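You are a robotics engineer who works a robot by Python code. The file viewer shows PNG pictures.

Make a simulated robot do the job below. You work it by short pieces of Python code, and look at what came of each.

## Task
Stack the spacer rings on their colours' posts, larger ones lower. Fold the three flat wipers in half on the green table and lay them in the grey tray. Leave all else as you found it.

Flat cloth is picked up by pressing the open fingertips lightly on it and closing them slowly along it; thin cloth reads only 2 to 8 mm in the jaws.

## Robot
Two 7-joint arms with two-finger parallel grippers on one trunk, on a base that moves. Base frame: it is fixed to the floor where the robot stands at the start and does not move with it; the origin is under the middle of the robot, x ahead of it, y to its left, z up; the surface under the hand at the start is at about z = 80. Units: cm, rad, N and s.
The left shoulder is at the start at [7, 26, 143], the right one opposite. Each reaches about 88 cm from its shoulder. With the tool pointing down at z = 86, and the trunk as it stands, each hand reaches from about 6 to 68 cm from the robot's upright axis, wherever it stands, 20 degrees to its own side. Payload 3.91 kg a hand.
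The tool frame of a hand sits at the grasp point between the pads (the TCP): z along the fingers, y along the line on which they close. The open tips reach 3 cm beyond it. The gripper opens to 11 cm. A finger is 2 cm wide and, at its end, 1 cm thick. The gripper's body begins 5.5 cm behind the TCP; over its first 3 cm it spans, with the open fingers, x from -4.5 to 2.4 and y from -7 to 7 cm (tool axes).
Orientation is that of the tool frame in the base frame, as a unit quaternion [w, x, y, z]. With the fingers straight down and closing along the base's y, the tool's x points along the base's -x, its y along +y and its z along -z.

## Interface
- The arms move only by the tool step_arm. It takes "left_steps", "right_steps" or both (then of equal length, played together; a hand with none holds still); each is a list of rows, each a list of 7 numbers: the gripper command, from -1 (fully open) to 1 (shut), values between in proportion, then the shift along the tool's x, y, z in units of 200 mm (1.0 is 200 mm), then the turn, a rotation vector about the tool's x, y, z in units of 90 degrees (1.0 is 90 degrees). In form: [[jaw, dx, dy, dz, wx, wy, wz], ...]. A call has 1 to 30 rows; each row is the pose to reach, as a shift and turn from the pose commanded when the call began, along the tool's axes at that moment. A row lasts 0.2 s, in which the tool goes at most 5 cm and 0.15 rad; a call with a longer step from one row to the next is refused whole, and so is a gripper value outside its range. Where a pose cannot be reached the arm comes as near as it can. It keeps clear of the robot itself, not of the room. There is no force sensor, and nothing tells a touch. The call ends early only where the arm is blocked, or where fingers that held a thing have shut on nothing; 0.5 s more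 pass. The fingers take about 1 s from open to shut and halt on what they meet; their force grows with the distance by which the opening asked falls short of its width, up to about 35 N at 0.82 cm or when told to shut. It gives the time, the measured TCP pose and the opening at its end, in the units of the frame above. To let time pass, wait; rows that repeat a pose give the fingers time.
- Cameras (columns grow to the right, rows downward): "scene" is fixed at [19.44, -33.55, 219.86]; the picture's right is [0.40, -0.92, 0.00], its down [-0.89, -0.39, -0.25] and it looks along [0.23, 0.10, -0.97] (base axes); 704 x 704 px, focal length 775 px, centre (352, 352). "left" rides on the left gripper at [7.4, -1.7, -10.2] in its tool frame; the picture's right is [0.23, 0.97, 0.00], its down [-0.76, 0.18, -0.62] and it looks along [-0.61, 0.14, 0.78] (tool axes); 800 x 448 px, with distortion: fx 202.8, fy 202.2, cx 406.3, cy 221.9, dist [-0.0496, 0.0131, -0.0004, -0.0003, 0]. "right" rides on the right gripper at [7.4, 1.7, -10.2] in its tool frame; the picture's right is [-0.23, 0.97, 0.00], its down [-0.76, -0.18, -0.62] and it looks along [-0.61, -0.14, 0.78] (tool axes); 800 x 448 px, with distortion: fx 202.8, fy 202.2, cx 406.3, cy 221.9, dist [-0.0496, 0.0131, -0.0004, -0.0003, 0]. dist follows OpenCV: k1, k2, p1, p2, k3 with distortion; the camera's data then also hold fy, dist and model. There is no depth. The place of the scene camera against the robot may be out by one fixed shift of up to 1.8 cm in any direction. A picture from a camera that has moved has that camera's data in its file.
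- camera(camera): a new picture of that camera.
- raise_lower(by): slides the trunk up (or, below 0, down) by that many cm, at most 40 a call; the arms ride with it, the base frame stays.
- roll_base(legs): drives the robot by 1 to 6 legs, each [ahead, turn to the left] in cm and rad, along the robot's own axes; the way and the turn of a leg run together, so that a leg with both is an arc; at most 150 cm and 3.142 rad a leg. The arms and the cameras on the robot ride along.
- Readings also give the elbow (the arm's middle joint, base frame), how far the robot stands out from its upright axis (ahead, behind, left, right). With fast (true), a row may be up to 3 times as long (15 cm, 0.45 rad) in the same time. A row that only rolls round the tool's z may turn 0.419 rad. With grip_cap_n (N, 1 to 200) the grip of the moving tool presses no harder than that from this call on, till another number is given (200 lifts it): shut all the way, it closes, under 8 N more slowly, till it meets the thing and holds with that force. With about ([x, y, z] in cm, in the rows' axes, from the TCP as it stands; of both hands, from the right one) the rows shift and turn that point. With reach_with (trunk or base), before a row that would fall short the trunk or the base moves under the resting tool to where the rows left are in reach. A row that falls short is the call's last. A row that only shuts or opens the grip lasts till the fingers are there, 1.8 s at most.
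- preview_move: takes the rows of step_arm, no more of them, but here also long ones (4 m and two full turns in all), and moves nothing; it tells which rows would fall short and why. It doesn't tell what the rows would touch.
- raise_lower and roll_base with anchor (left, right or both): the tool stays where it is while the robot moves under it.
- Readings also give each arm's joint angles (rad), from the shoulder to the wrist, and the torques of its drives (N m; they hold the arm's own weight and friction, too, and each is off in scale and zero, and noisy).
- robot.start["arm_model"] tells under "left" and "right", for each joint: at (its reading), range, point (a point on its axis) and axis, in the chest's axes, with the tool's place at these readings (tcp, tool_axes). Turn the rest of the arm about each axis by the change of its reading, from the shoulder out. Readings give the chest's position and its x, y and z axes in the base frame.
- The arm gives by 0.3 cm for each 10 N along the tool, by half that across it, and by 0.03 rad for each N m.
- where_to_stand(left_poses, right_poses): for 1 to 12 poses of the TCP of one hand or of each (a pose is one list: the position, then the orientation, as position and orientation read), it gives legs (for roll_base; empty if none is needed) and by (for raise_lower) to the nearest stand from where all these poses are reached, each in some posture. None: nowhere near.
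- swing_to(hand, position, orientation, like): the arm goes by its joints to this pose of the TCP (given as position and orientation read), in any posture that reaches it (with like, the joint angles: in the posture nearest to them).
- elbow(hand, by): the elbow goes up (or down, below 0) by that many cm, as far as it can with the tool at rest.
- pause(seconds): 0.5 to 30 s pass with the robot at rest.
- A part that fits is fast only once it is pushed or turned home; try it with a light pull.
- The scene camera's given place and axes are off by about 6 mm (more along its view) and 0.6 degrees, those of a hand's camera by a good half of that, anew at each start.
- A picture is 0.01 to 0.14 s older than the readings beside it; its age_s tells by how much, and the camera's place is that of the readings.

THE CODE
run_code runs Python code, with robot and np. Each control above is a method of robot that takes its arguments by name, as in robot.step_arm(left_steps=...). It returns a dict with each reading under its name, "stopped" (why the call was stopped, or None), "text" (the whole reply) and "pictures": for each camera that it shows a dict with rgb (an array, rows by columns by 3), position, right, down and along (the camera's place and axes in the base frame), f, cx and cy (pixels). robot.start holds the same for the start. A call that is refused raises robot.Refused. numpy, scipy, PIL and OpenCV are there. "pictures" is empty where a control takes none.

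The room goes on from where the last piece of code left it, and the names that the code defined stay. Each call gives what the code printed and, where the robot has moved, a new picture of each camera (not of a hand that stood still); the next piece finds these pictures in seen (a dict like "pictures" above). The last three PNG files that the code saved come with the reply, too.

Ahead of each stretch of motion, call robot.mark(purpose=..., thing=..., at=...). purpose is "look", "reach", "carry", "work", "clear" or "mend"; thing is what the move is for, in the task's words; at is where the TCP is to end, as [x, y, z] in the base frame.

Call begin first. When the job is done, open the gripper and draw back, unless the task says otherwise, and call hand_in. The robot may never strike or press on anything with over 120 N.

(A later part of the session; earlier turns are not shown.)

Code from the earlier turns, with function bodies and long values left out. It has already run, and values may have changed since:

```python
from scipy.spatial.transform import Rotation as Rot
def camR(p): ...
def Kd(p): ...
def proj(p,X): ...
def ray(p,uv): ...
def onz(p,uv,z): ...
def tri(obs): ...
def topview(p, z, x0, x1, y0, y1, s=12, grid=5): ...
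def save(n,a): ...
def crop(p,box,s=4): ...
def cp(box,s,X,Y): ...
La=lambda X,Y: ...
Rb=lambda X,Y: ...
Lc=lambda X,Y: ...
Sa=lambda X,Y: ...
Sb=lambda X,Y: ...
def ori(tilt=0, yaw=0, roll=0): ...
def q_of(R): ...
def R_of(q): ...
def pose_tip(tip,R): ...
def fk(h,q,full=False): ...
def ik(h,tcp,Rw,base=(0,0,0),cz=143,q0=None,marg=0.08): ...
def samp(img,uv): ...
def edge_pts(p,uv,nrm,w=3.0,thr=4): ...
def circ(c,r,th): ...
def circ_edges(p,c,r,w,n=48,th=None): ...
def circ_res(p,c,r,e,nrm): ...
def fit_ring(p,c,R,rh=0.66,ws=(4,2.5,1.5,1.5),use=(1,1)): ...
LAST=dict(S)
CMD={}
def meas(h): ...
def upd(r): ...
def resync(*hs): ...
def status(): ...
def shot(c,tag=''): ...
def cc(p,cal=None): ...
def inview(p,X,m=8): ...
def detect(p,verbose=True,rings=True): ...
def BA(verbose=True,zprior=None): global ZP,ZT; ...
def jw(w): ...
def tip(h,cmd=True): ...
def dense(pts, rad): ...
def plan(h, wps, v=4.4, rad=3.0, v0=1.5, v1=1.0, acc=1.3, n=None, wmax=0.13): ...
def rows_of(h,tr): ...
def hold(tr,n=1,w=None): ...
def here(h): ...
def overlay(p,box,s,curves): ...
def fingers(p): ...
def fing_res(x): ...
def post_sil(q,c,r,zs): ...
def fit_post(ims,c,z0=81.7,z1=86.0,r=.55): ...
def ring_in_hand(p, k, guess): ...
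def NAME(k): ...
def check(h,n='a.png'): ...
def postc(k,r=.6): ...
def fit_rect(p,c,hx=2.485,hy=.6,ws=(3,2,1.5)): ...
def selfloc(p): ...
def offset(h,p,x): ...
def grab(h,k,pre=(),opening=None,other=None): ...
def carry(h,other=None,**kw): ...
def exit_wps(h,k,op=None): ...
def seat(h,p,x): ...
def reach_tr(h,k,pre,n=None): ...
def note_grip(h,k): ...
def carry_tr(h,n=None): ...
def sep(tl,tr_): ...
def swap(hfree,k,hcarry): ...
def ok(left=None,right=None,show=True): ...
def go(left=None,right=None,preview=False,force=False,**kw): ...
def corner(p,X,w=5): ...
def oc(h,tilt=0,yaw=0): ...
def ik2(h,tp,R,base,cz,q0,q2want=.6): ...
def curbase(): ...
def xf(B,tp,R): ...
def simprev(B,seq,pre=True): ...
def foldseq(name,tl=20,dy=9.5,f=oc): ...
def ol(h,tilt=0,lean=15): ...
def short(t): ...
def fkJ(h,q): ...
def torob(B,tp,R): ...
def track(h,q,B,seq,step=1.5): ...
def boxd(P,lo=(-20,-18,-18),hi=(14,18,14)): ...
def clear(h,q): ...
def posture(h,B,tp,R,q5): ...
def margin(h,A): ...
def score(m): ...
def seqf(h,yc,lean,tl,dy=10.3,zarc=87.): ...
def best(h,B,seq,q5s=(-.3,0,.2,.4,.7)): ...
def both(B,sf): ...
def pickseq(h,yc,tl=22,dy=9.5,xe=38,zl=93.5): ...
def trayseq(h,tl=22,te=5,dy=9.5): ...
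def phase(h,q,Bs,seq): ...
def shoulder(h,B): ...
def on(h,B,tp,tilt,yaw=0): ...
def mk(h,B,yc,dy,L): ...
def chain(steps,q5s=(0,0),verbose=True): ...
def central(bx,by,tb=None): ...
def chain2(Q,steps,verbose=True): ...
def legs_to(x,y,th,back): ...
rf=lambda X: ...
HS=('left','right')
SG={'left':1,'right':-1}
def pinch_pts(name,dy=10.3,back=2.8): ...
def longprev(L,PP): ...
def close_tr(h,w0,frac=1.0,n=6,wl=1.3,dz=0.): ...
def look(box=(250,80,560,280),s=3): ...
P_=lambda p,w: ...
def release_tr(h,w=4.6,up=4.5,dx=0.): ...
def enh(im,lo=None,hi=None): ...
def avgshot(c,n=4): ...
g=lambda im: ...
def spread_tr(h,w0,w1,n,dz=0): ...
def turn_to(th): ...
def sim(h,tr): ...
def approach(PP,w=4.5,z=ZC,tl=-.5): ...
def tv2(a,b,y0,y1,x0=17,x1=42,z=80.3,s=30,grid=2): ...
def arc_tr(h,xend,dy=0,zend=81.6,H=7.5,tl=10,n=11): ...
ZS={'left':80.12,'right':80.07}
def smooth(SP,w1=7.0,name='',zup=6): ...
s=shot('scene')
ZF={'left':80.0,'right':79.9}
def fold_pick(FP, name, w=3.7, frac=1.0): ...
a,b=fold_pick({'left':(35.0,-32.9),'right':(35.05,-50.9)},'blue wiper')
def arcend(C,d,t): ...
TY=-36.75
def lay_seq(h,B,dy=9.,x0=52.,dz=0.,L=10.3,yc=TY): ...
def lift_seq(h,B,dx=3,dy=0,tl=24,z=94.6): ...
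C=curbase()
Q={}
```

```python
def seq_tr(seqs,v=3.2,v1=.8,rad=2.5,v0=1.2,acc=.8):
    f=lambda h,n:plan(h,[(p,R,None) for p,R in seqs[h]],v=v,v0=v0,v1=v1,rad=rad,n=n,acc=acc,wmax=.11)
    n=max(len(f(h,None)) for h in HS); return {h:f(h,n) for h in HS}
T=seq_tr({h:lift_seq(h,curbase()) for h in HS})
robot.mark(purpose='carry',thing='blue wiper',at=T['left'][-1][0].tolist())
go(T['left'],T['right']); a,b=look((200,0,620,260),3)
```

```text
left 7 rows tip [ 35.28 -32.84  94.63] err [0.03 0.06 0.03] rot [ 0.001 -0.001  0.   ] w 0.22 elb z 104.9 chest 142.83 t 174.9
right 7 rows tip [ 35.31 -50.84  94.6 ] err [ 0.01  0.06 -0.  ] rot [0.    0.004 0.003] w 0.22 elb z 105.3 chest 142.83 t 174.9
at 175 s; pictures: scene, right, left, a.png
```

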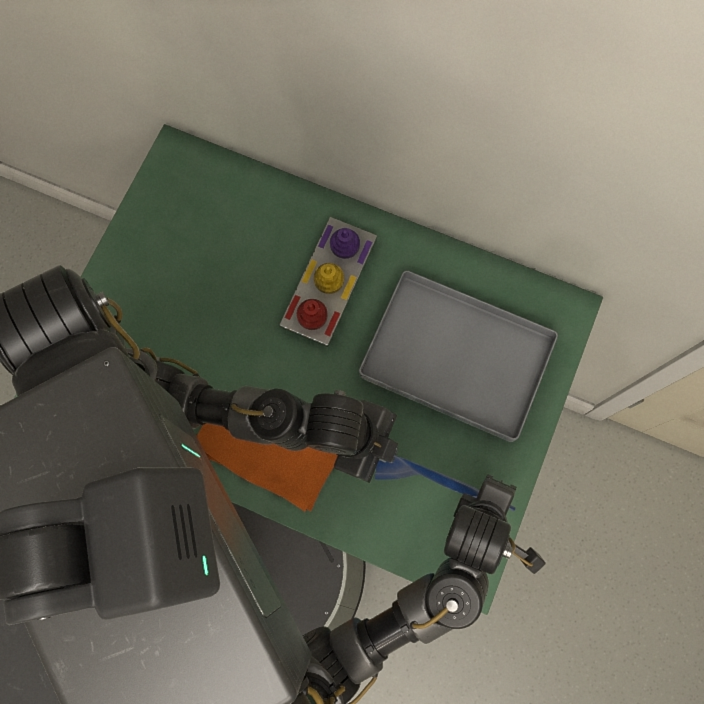

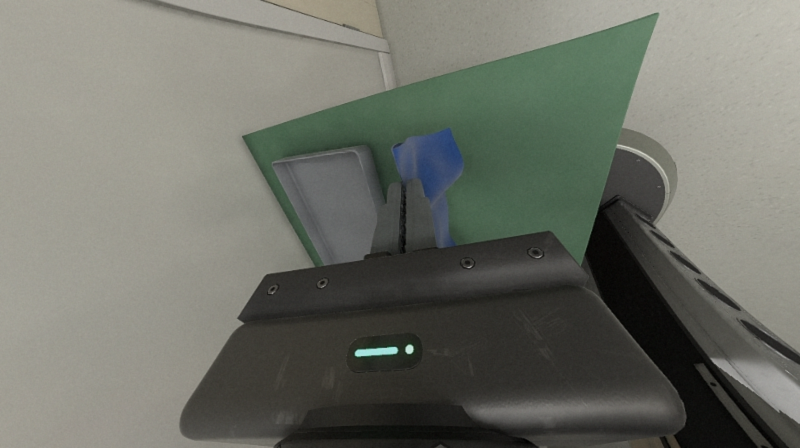

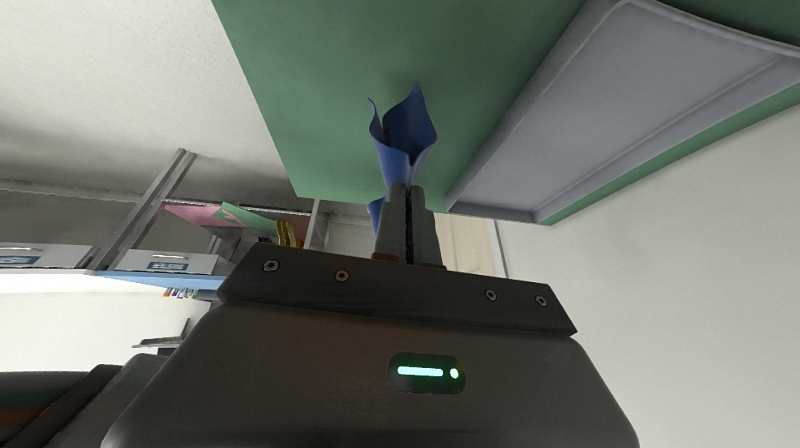

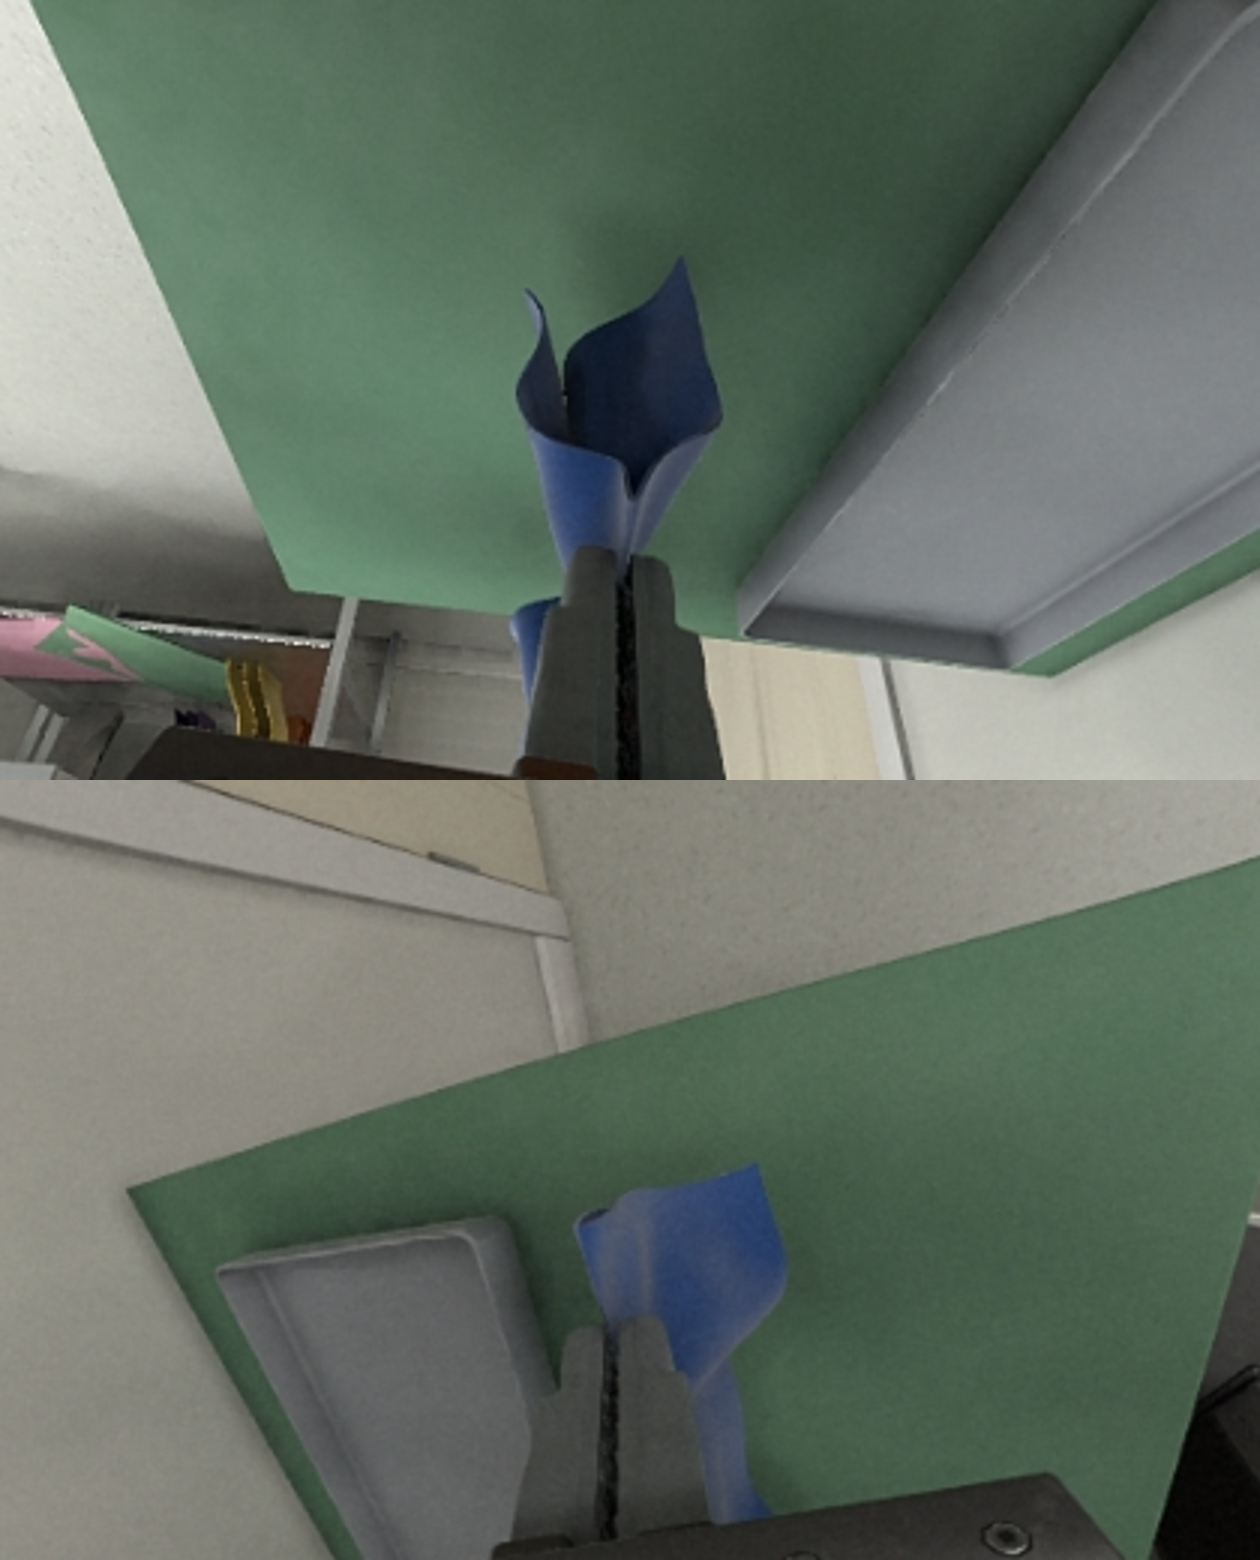

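```python
def lay_seq(h,B,dy=9.,xe=62.3,dz=0.,yc=TY,first=True):
    y=yc+SG[h]*dy
    L=((45.2,91,20),(49,88.3,17),(55,85,13),(xe-2.5,82.6+dz,10),(xe,81.4+dz,8))
    return [((x,y,z),on(h,B,(x,y),t)) for x,z,t in L[0 if first else 1:]]
C=curbase(); Q={h:np.array(LAST[h+'_joint angles']) for h in HS}
for d,t in((8,.05),(8,.1),(8,.15),(9.5,.05),(9.5,.1)):
    B=arcend(C,d,t); Rz=Rot.from_euler('z',t).as_matrix()
    print(d,t,np.round(B,2),[np.round((Rz@(tip(h)-[C[0],C[1],0])+[B[0],B[1],0])[:2],1) for h in HS],[np.round(margin(h,track(h,Q[h],B,lay_seq(h,B),2)[1]),2) for h in HS])
```

```text
8 0.05 [ 12.34 -16.53  -0.58 142.83] [array([ 42.9, -35.9]), array([ 43.8, -53.9])] [array([2.19, 0.1 , 0.  , 0.07]), array([-0.29,  0.02,  0.  ,  0.23])]
8 0.1 [ 12.45 -16.37  -0.53 142.83] [array([ 43.9, -34.2]), array([ 45.7, -52.1])] [array([1.94, 0.13, 0.  , 0.07]), array([0.13, 0.09, 0.  , 0.17])]
8 0.15 [ 12.55 -16.2   -0.48 142.83] [array([ 44.8, -32.5]), array([ 47.6, -50.2])] [array([1.44, 0.15, 0.  , 0.07]), array([0.58, 0.15, 0.  , 0.14])]
9.5 0.05 [ 13.58 -17.38  -0.58 142.83] [array([ 44.1, -36.8]), array([ 45. , -54.8])] [array([2.28, 0.07, 0.  , 0.07]), array([-0.46,  0.06,  0.  ,  0.18])]
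9.5 0.1 [ 13.71 -17.19  -0.53 142.83] [array([ 45.1, -35. ]), array([ 47. , -52.9])] [array([2.07, 0.1 , 0.  , 0.07]), array([0.05, 0.12, 0.  , 0.15])]
at 175 s; pictures: none, as the robot has not moved
```

```python
robot.mark(purpose='carry',thing='blue wiper',at=[61.3,-27.7,84.4])
r=robot.roll_base(legs=[[8,.1]]); upd(r); resync(); status(); assert not r['stopped']
T=seq_tr({h:lay_seq(h,curbase()) for h in HS},v=2.4,v1=.7)
for h in HS: print(len(T[h]),sim(h,T[h]))
go(T['left'],T['right']); a,b=look((230,60,600,260),3)
save('b.png',tv2(a,b,-55,-19,45,72,z=80.4,s=26))
```

```text
left tip [ 43.78 -34.23  94.67] w 0.22 elb [32.3, 2.3, 104.9] q [-0.044, 0.061, -0.75, 2.066, 0.068, -1.574, -0.257]
right tip [ 45.71 -52.06  94.69] w 0.22 elb [10.6, -40.3, 105.3] q [0.007, -0.117, -0.045, 1.972, -0.654, -1.585, -1.524]
chest [12.25, -16.38, 142.83] base [12.39, -16.41, -0.529] t 177.6 stopped None
13 (array([1.89, 0.13, 0.  , 0.09]), array([ 0.16, -0.03, -0.24,  1.41, -0.06, -1.44, -0.74,  0.  ]))
13 (array([0.17, 0.09, 0.  , 0.18]), array([ 0.65, -0.21, -0.51,  0.62, -0.32, -1.12, -1.25,  0.  ]))
left 13 rows tip [ 62.45 -27.85  81.31] err [ 0.15 -0.1  -0.09] rot [0.003 0.002 0.004] w 0.22 elb z 106.0 chest 142.83 t 181.0
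right 13 rows tip [ 62.48 -45.78  81.33] err [ 0.18 -0.03 -0.07] rot [ 0.003 -0.002 -0.001] w 0.22 elb z 115.1 chest 142.83 t 181.0
at 181 s; pictures: scene, right, left, a.png, b.png
```

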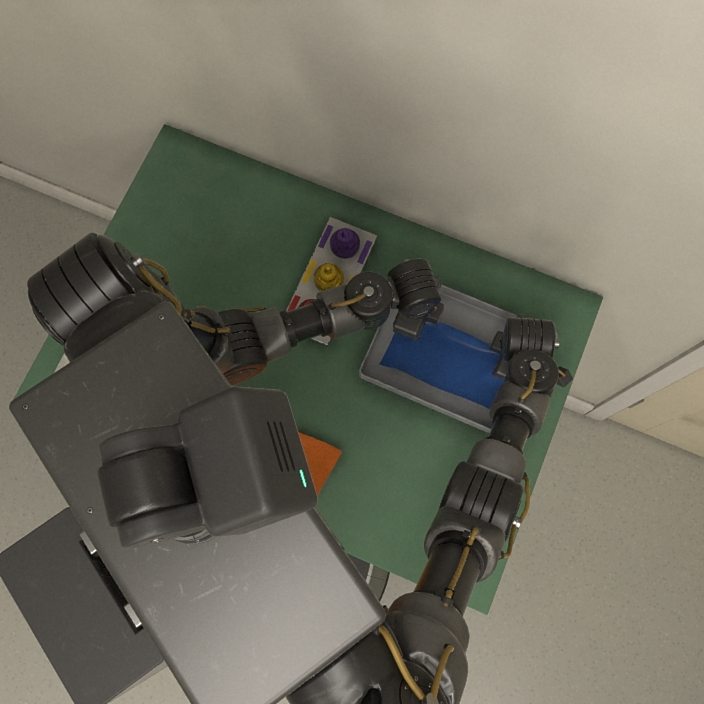

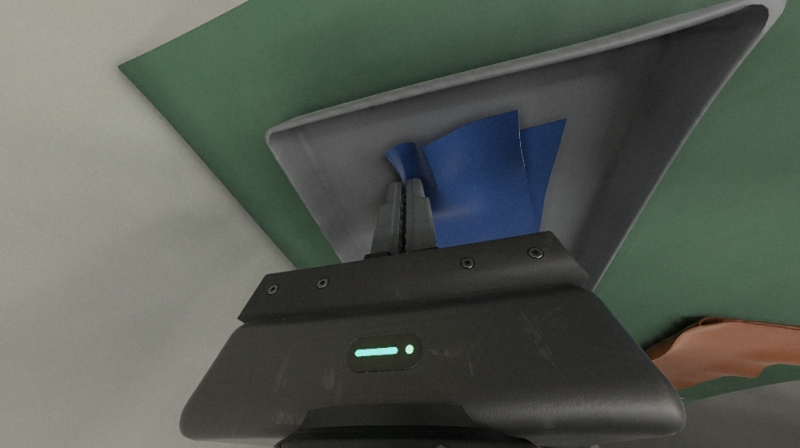

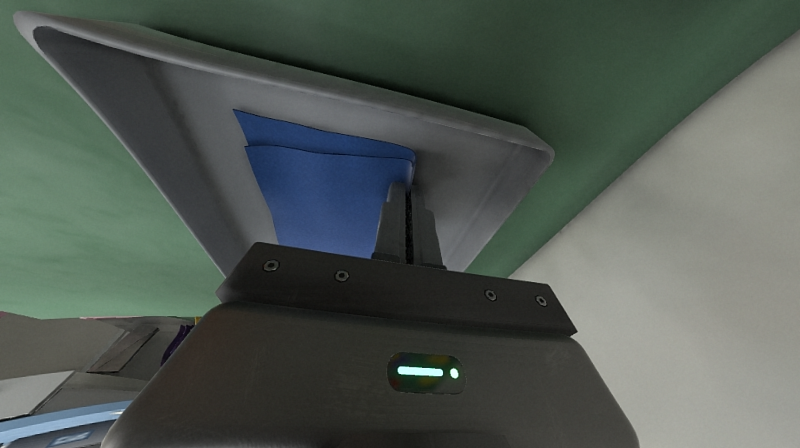

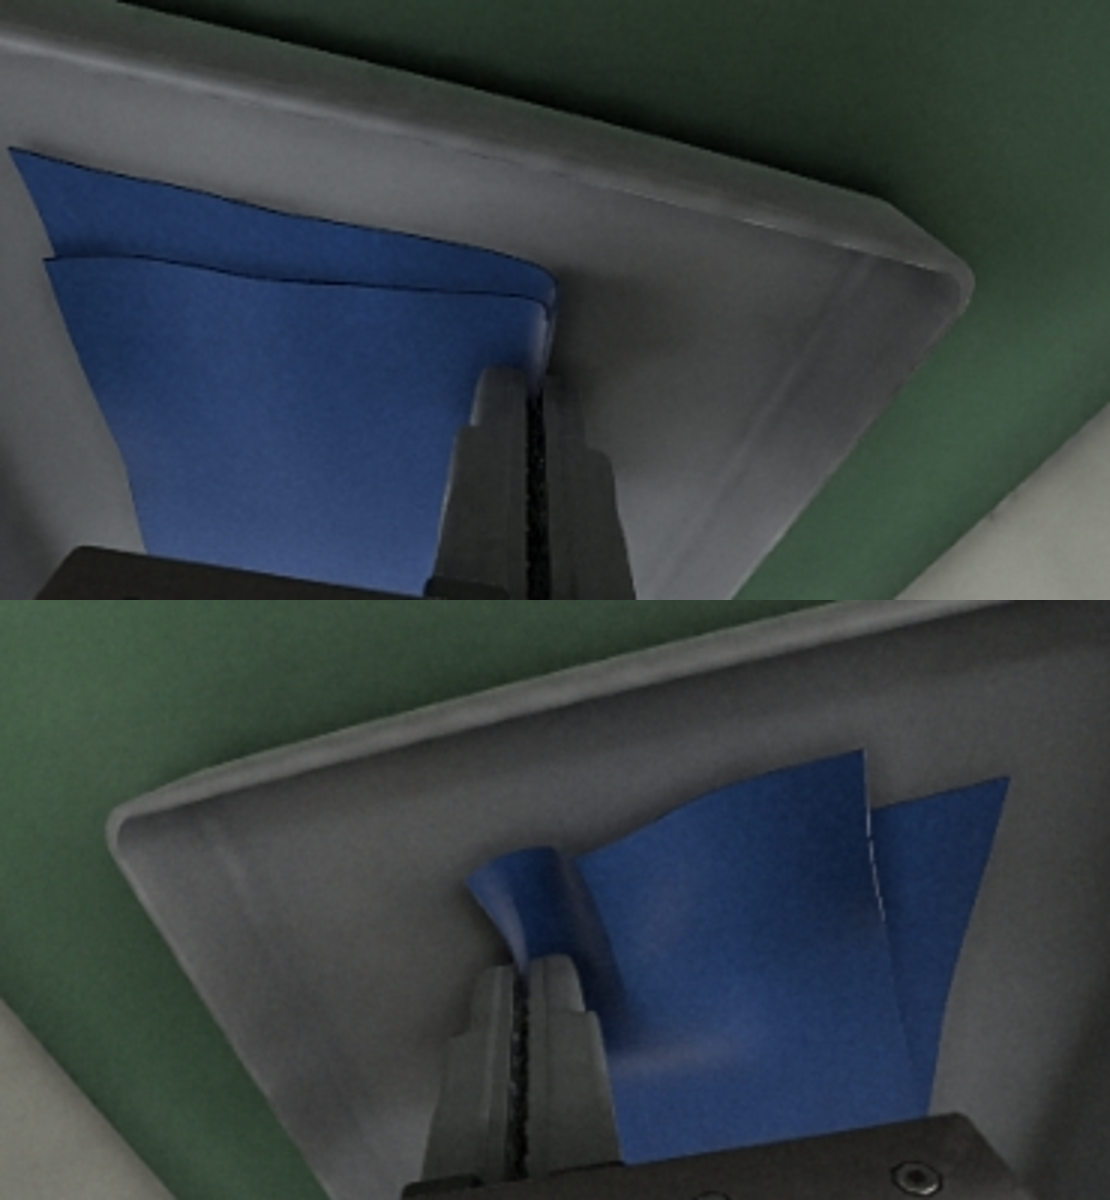

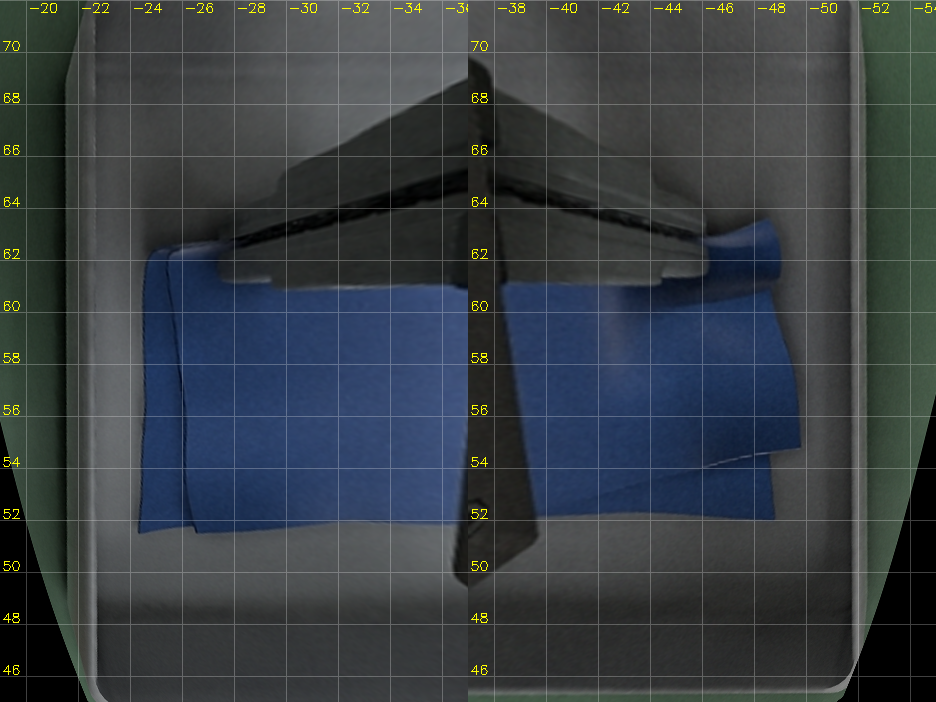

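```python
status()
print(curbase())
```

```text
left tip [ 62.45 -27.85  81.31] w 0.22 elb [38.5, -3.7, 106.0] q [0.162, -0.03, -0.243, 1.412, -0.079, -1.44, -0.714]
right tip [ 62.48 -45.78  81.33] w 0.22 elb [31.0, -46.6, 115.1] q [0.642, -0.209, -0.517, 0.625, -0.333, -1.117, -1.241]
chest [12.52, -16.46, 142.83] base [12.38, -16.41, -0.529] t 181.0 stopped None
(np.float64(12.52), np.float64(-16.46), np.float64(-0.5281392353134031), np.float64(142.83))
at 181 s; pictures: none, as the robot has not moved
```

```python
s=shot('scene'); a=shot('left'); b=shot('right')
save('s.png',s['rgb'])
save('a.png',np.vstack([crop(a,(200,40,620,300),2),crop(b,(200,40,620,300),2)]))
print(ZF, ZS)
```

```text
{'left': 80.0, 'right': 79.9} {'left': 80.12, 'right': 80.07}
at 181 s; pictures: s.png, a.png
```

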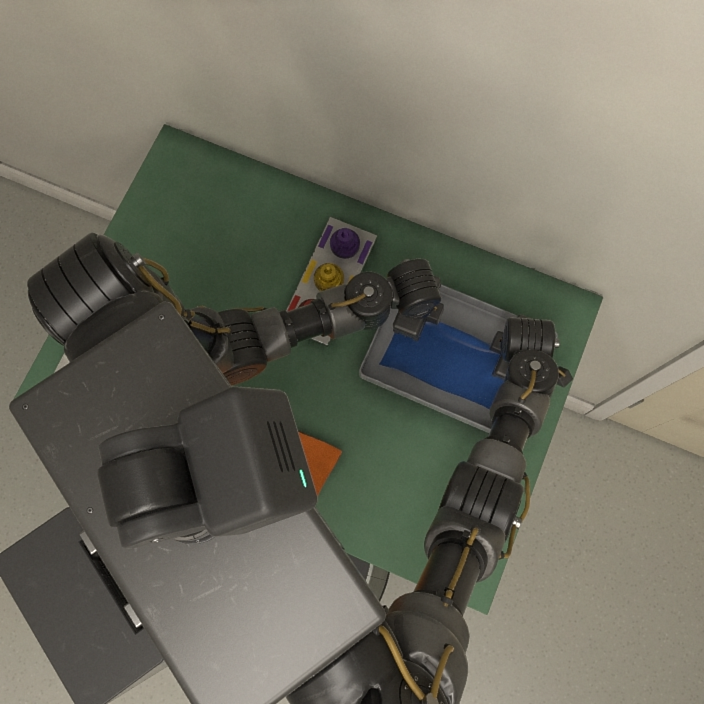

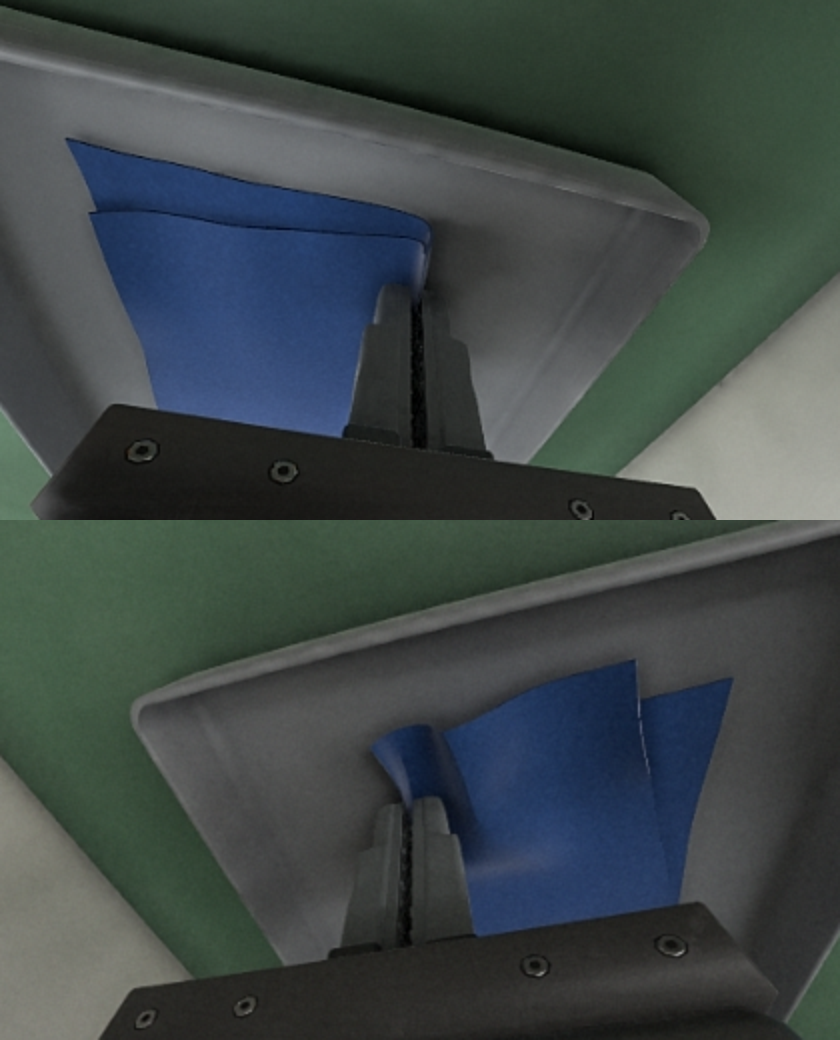

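```python
def rel_fwd(h,w=3.0,fw=1.0,zup=88.,xb=-1.):
    a=tip(h); R=CMD[h][1]; B=curbase()
    P_=lambda d,w,R=R:(a+np.array(d,float)-3*R[:,2],R,jw(w))
    t=[P_([w/2*s,0,0],max(w*s,1.3)) for s in (.35,.7,1)]
    t+=[P_([w/2+fw*.6,0,.1],w),P_([w/2+fw,0,.8],w),P_([w/2+fw,0,2.4],w)]
    up=zup-a[2]
    t+=[P_([w/2+fw*.4,0,(2.4+up)/2+.3],w),P_([w/2+xb,0,up],w)]
    return t
T={h:rel_fwd(h) for h in HS}
for h in HS: print(sim(h,T[h]))
robot.mark(purpose='clear',thing='blue wiper',at=[63,-27.8,91])
go(T['left'],T['right'])
status()
a,b=look((200,40,620,300),2)
save('t.png',tv2(a,b,-54,-20,46,72,80.4,s=24))
```

```text
(array([1.7 , 0.25, 0.  , 0.09]), array([ 0.16, -0.05, -0.21,  1.62, -0.11, -1.65, -0.73,  0.  ]))
(array([0.2 , 0.02, 0.  , 0.21]), array([ 0.6 , -0.19, -0.43,  0.93, -0.51, -1.38, -1.13,  0.  ]))
left 8 rows tip [ 62.93 -27.82  87.89] err [ 0.13 -0.07 -0.11] rot [ 0.003  0.002 -0.004] w 2.97 elb z 106.1 chest 142.83 t 183.8
right 8 rows tip [ 62.93 -45.83  87.94] err [ 0.13 -0.08 -0.06] rot [-0.002  0.005 -0.002] w 2.98 elb z 114.2 chest 142.83 t 183.8
left tip [ 62.93 -27.82  87.89] w 2.97 elb [38.4, -4.4, 106.1] q [0.168, -0.049, -0.202, 1.613, -0.117, -1.649, -0.724]
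right tip [ 62.93 -45.83  87.94] w 2.98 elb [30.0, -47.0, 114.2] q [0.611, -0.192, -0.429, 0.908, -0.52, -1.377, -1.115]
chest [12.55, -16.49, 142.83] base [12.38, -16.41, -0.529] t 183.8 stopped None
at 184 s; pictures: scene, right, left, a.png, t.png
```

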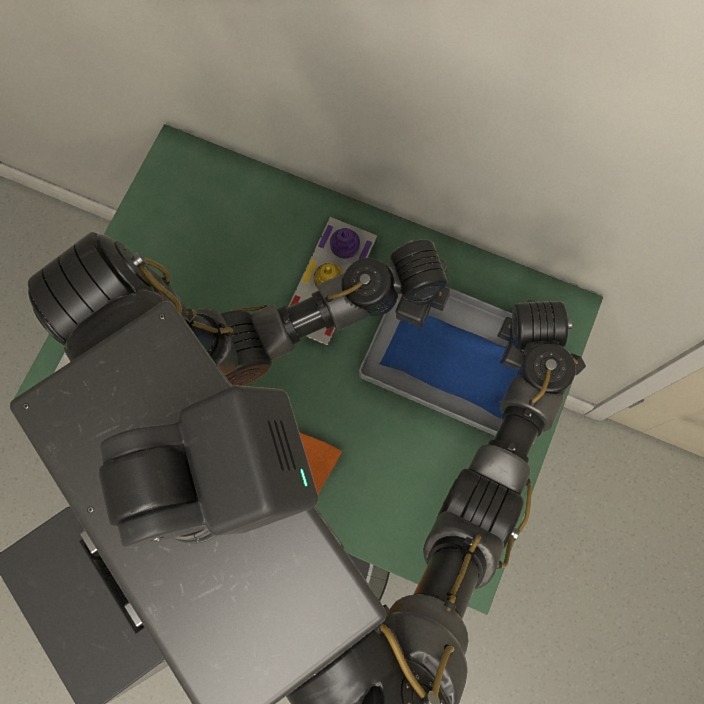

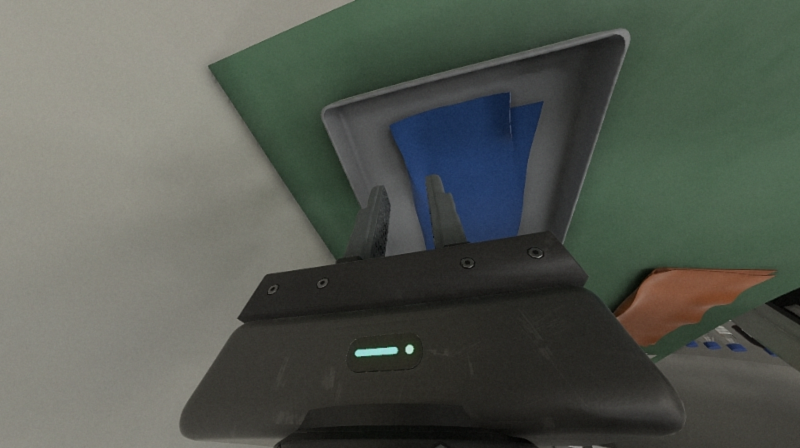

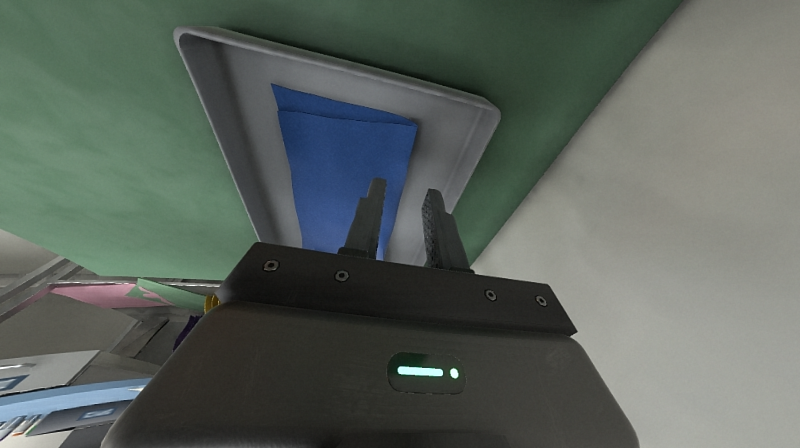

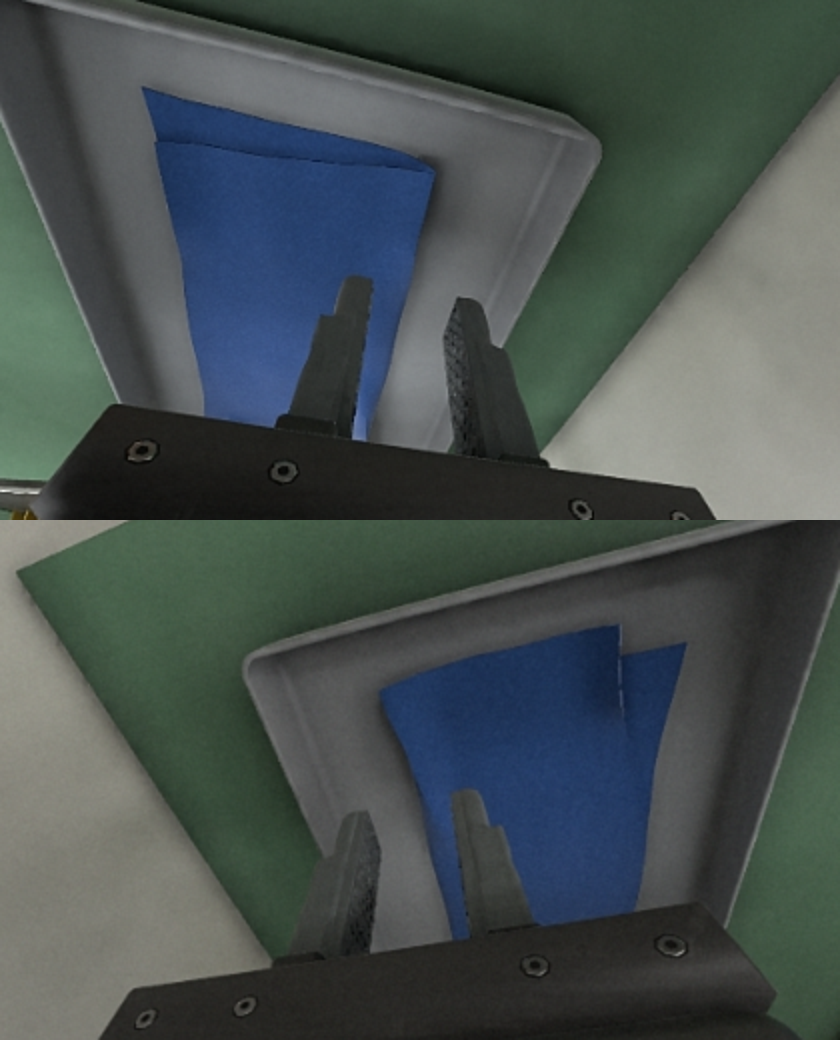

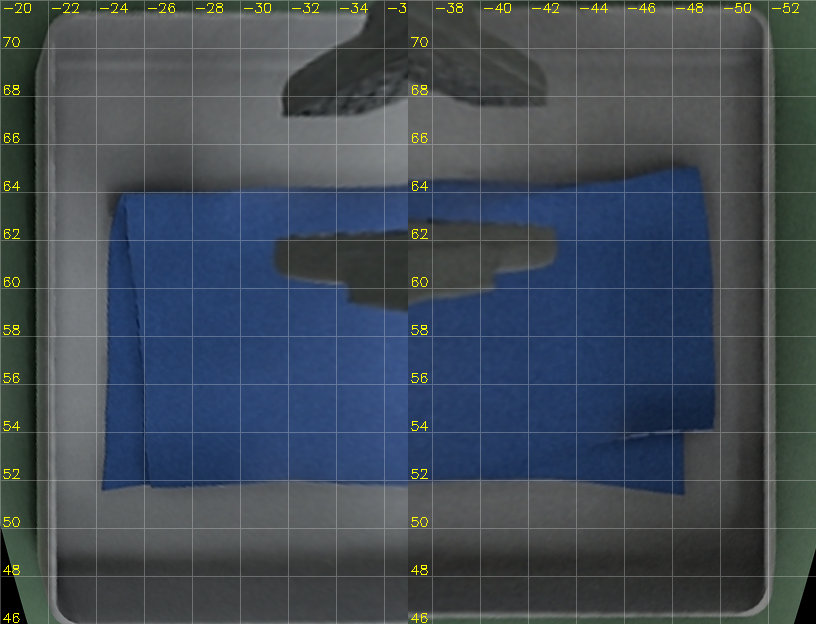

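```python
save('a.png',crop(b,(370,70,570,250),5))
save('t.png',topview(cc(b),80.3,16,40,-28,4,s=28,grid=2))
save('s.png',crop(seen['scene'],(350,270,560,450),5))
```

```text
at 184 s; pictures: a.png, t.png, s.png
```

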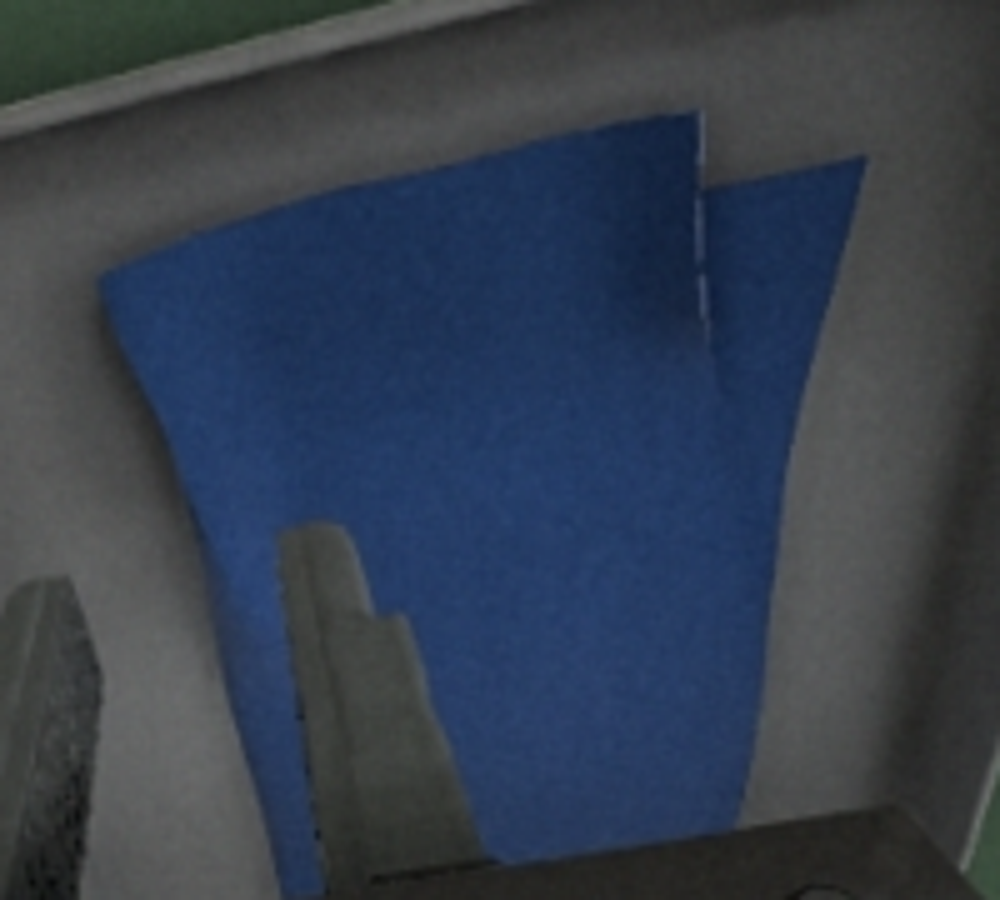

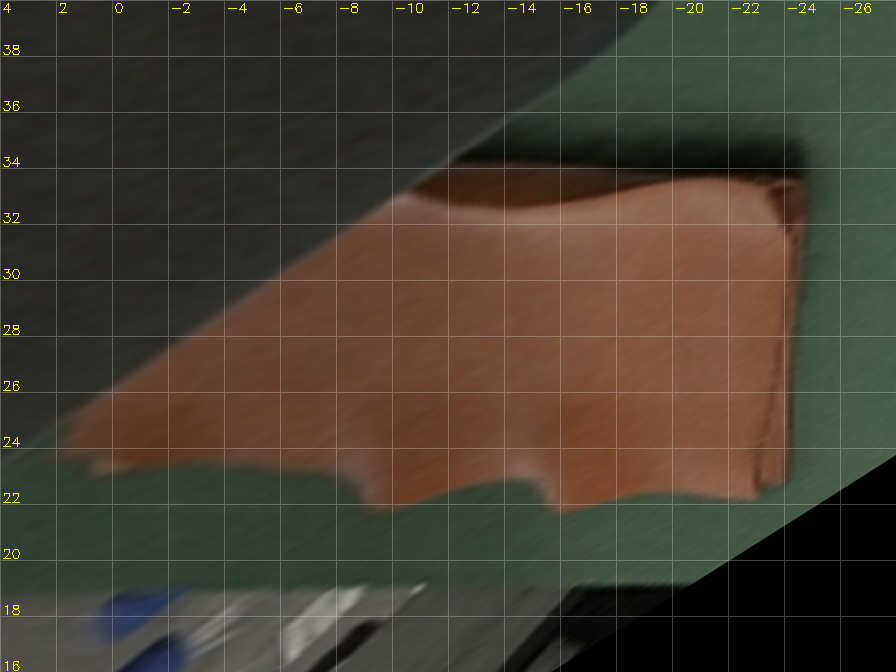

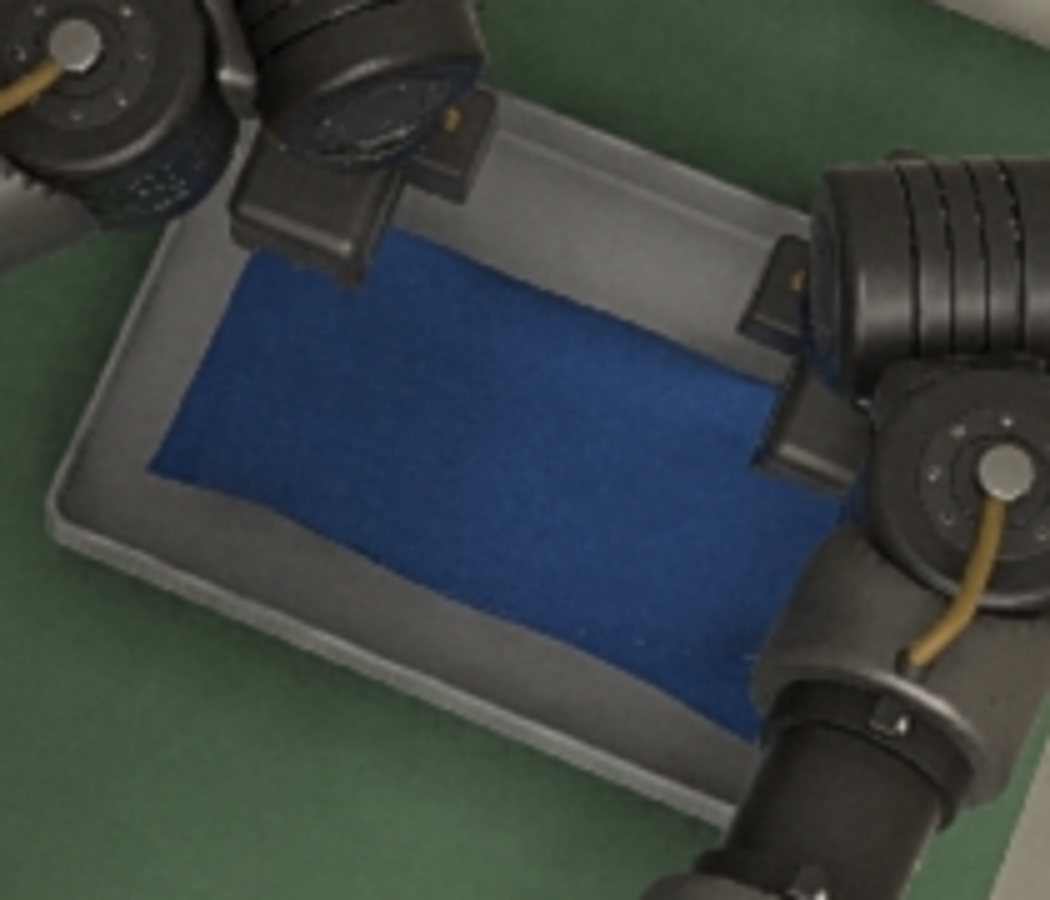

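```python
B=curbase(); h='right'
R=oc(h,0)
p0=np.array([57.6,-47.0]); p1=p0+[-2.4,1.0]
t1=plan(h,[(np.r_[p0+[.6,0],83.6],R,1.3),(np.r_[p0,82.2],R,1.3),(np.r_[p0,80.33],R,1.3)],v1=.35,rad=1.2)
print(sim(h,t1),len(t1))
r=go(None,t1,preview=True); print(r['text'] if isinstance(r,dict) else r)
```

```text
(array([0.25, 0.12, 0.  , 0.07]), array([ 0.6 , -0.17, -0.47,  0.69, -0.47, -1.27, -1.17,  0.  ])) 5
5 every row is in reach
every row is in reach
at 184 s; pictures: scene
```

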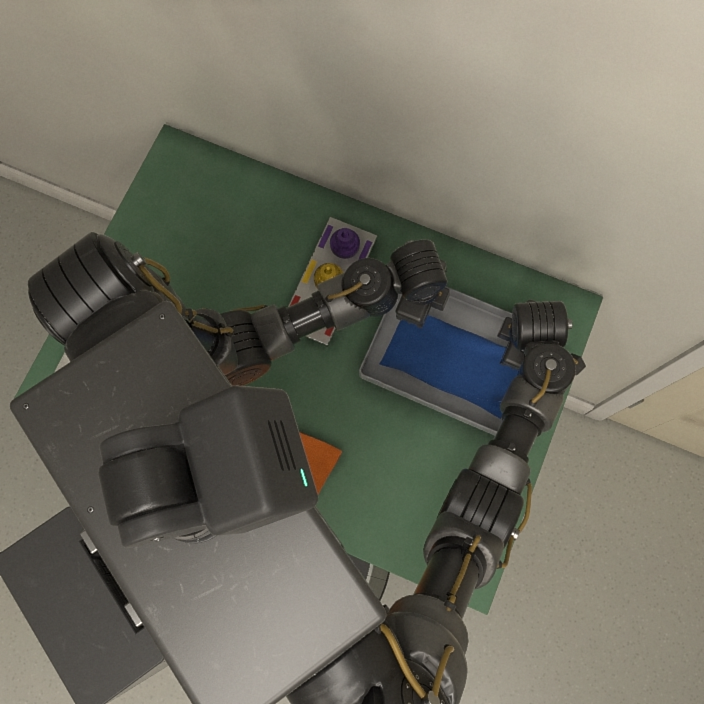

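```python
robot.mark(purpose='work',thing='blue wiper',at=[*p1,83.3])
go(None,t1)
b0=shot('right')
t2=[(np.r_[p0+(p1-p0)*s,80.33]-3*R[:,2],R,jw(1.3)) for s in (.15,.4,.65,.88,1)]
go(None,t2)
b1=shot('right')
save('a.png',np.vstack([crop(b0,(280,60,580,240),3),crop(b1,(280,60,580,240),3)]))
save('t.png',np.hstack([topview(cc(p),80.4,48,68,-53,-40,s=32,grid=2) for p in (b0,b1)]))
```

```text
right 5 rows tip [ 57.71 -47.08  80.58] err [ 0.11 -0.08  0.25] rot [-0.    -0.003  0.   ] w 1.27 elb z 113.7 chest 142.84 t 185.2
right 5 rows tip [ 55.5  -46.05  80.58] err [ 0.3  -0.05  0.25] rot [-0.    -0.003 -0.001] w 1.26 elb z 111.4 chest 142.83 t 186.6
at 187 s; pictures: scene, right, a.png, t.png
```

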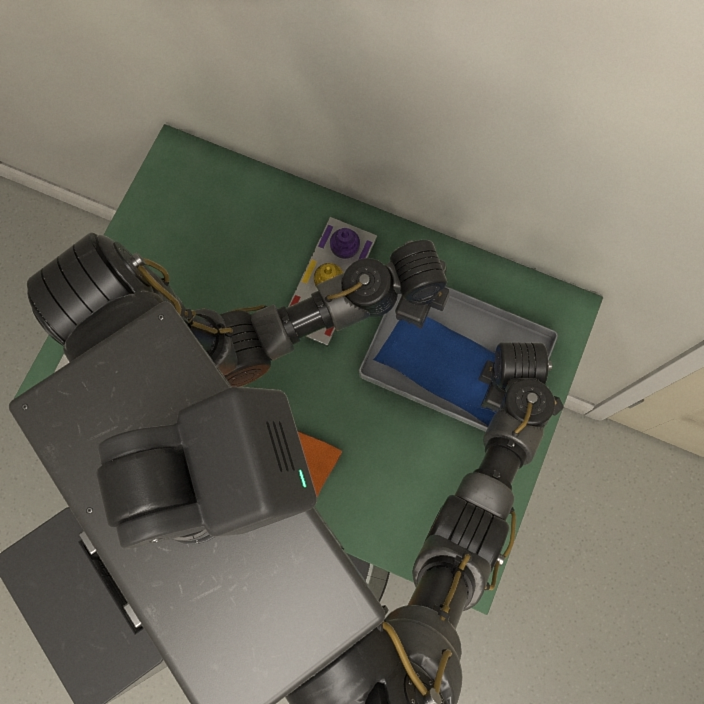

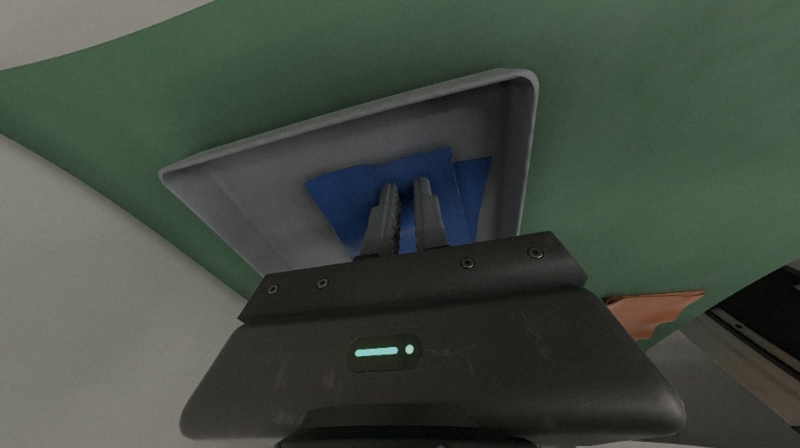

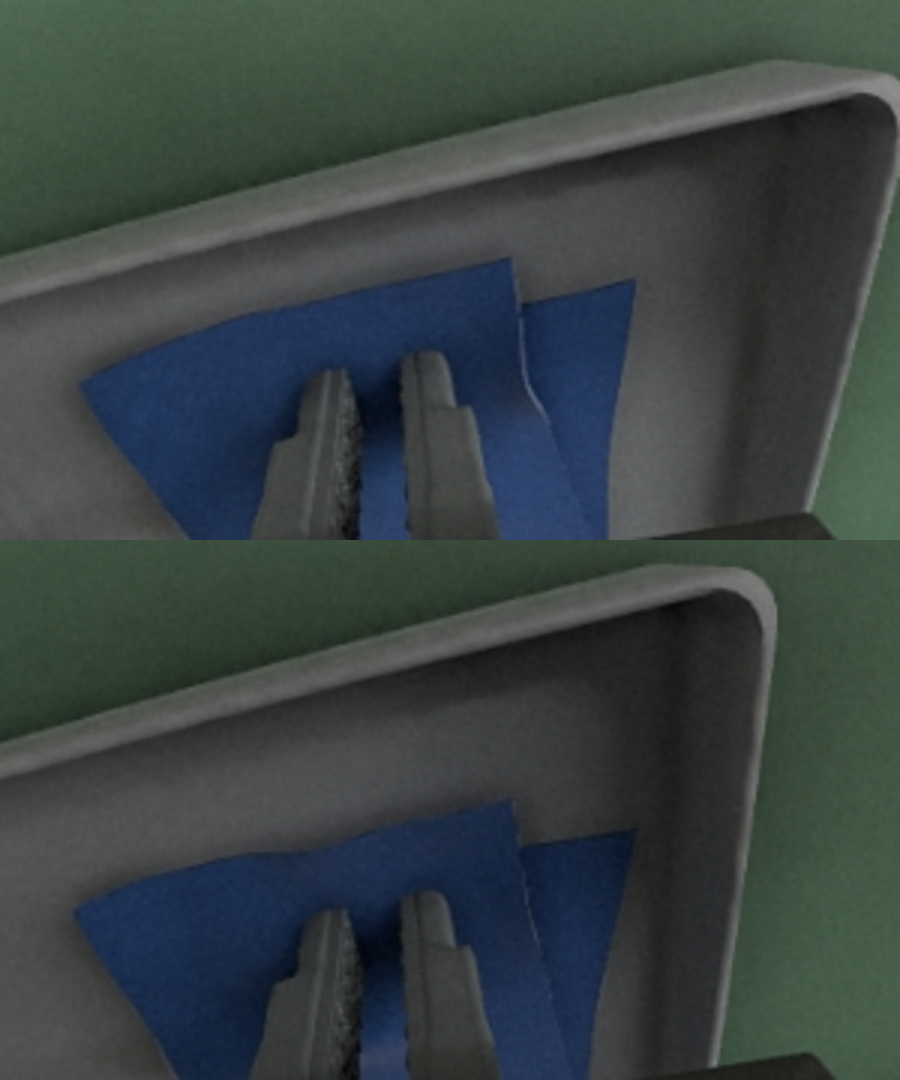

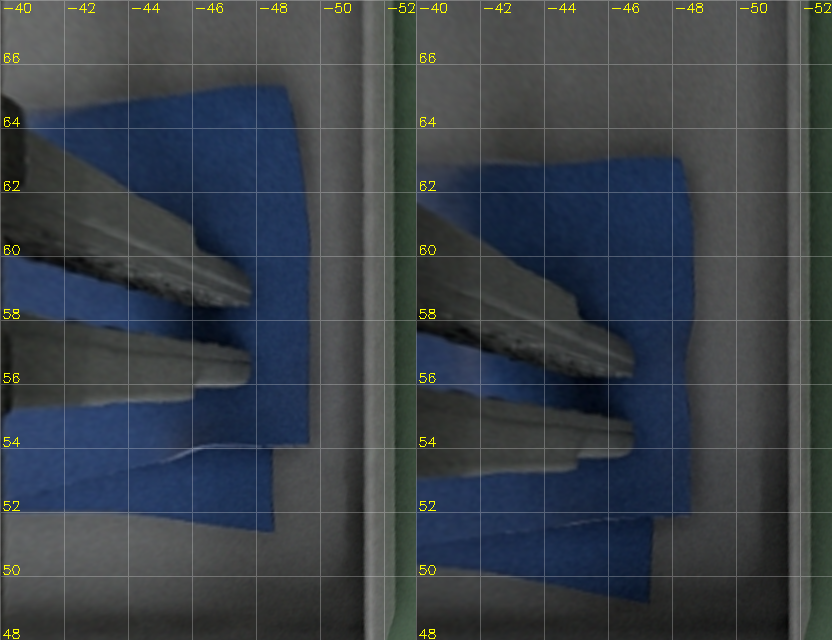

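```python
a=shot('left')
save('a.png',crop(a,(160,10,520,260),3))
save('t.png',topview(cc(a),80.4,45,70,-42,-19,s=32,grid=2))
```

```text
at 187 s; pictures: a.png, t.png
```

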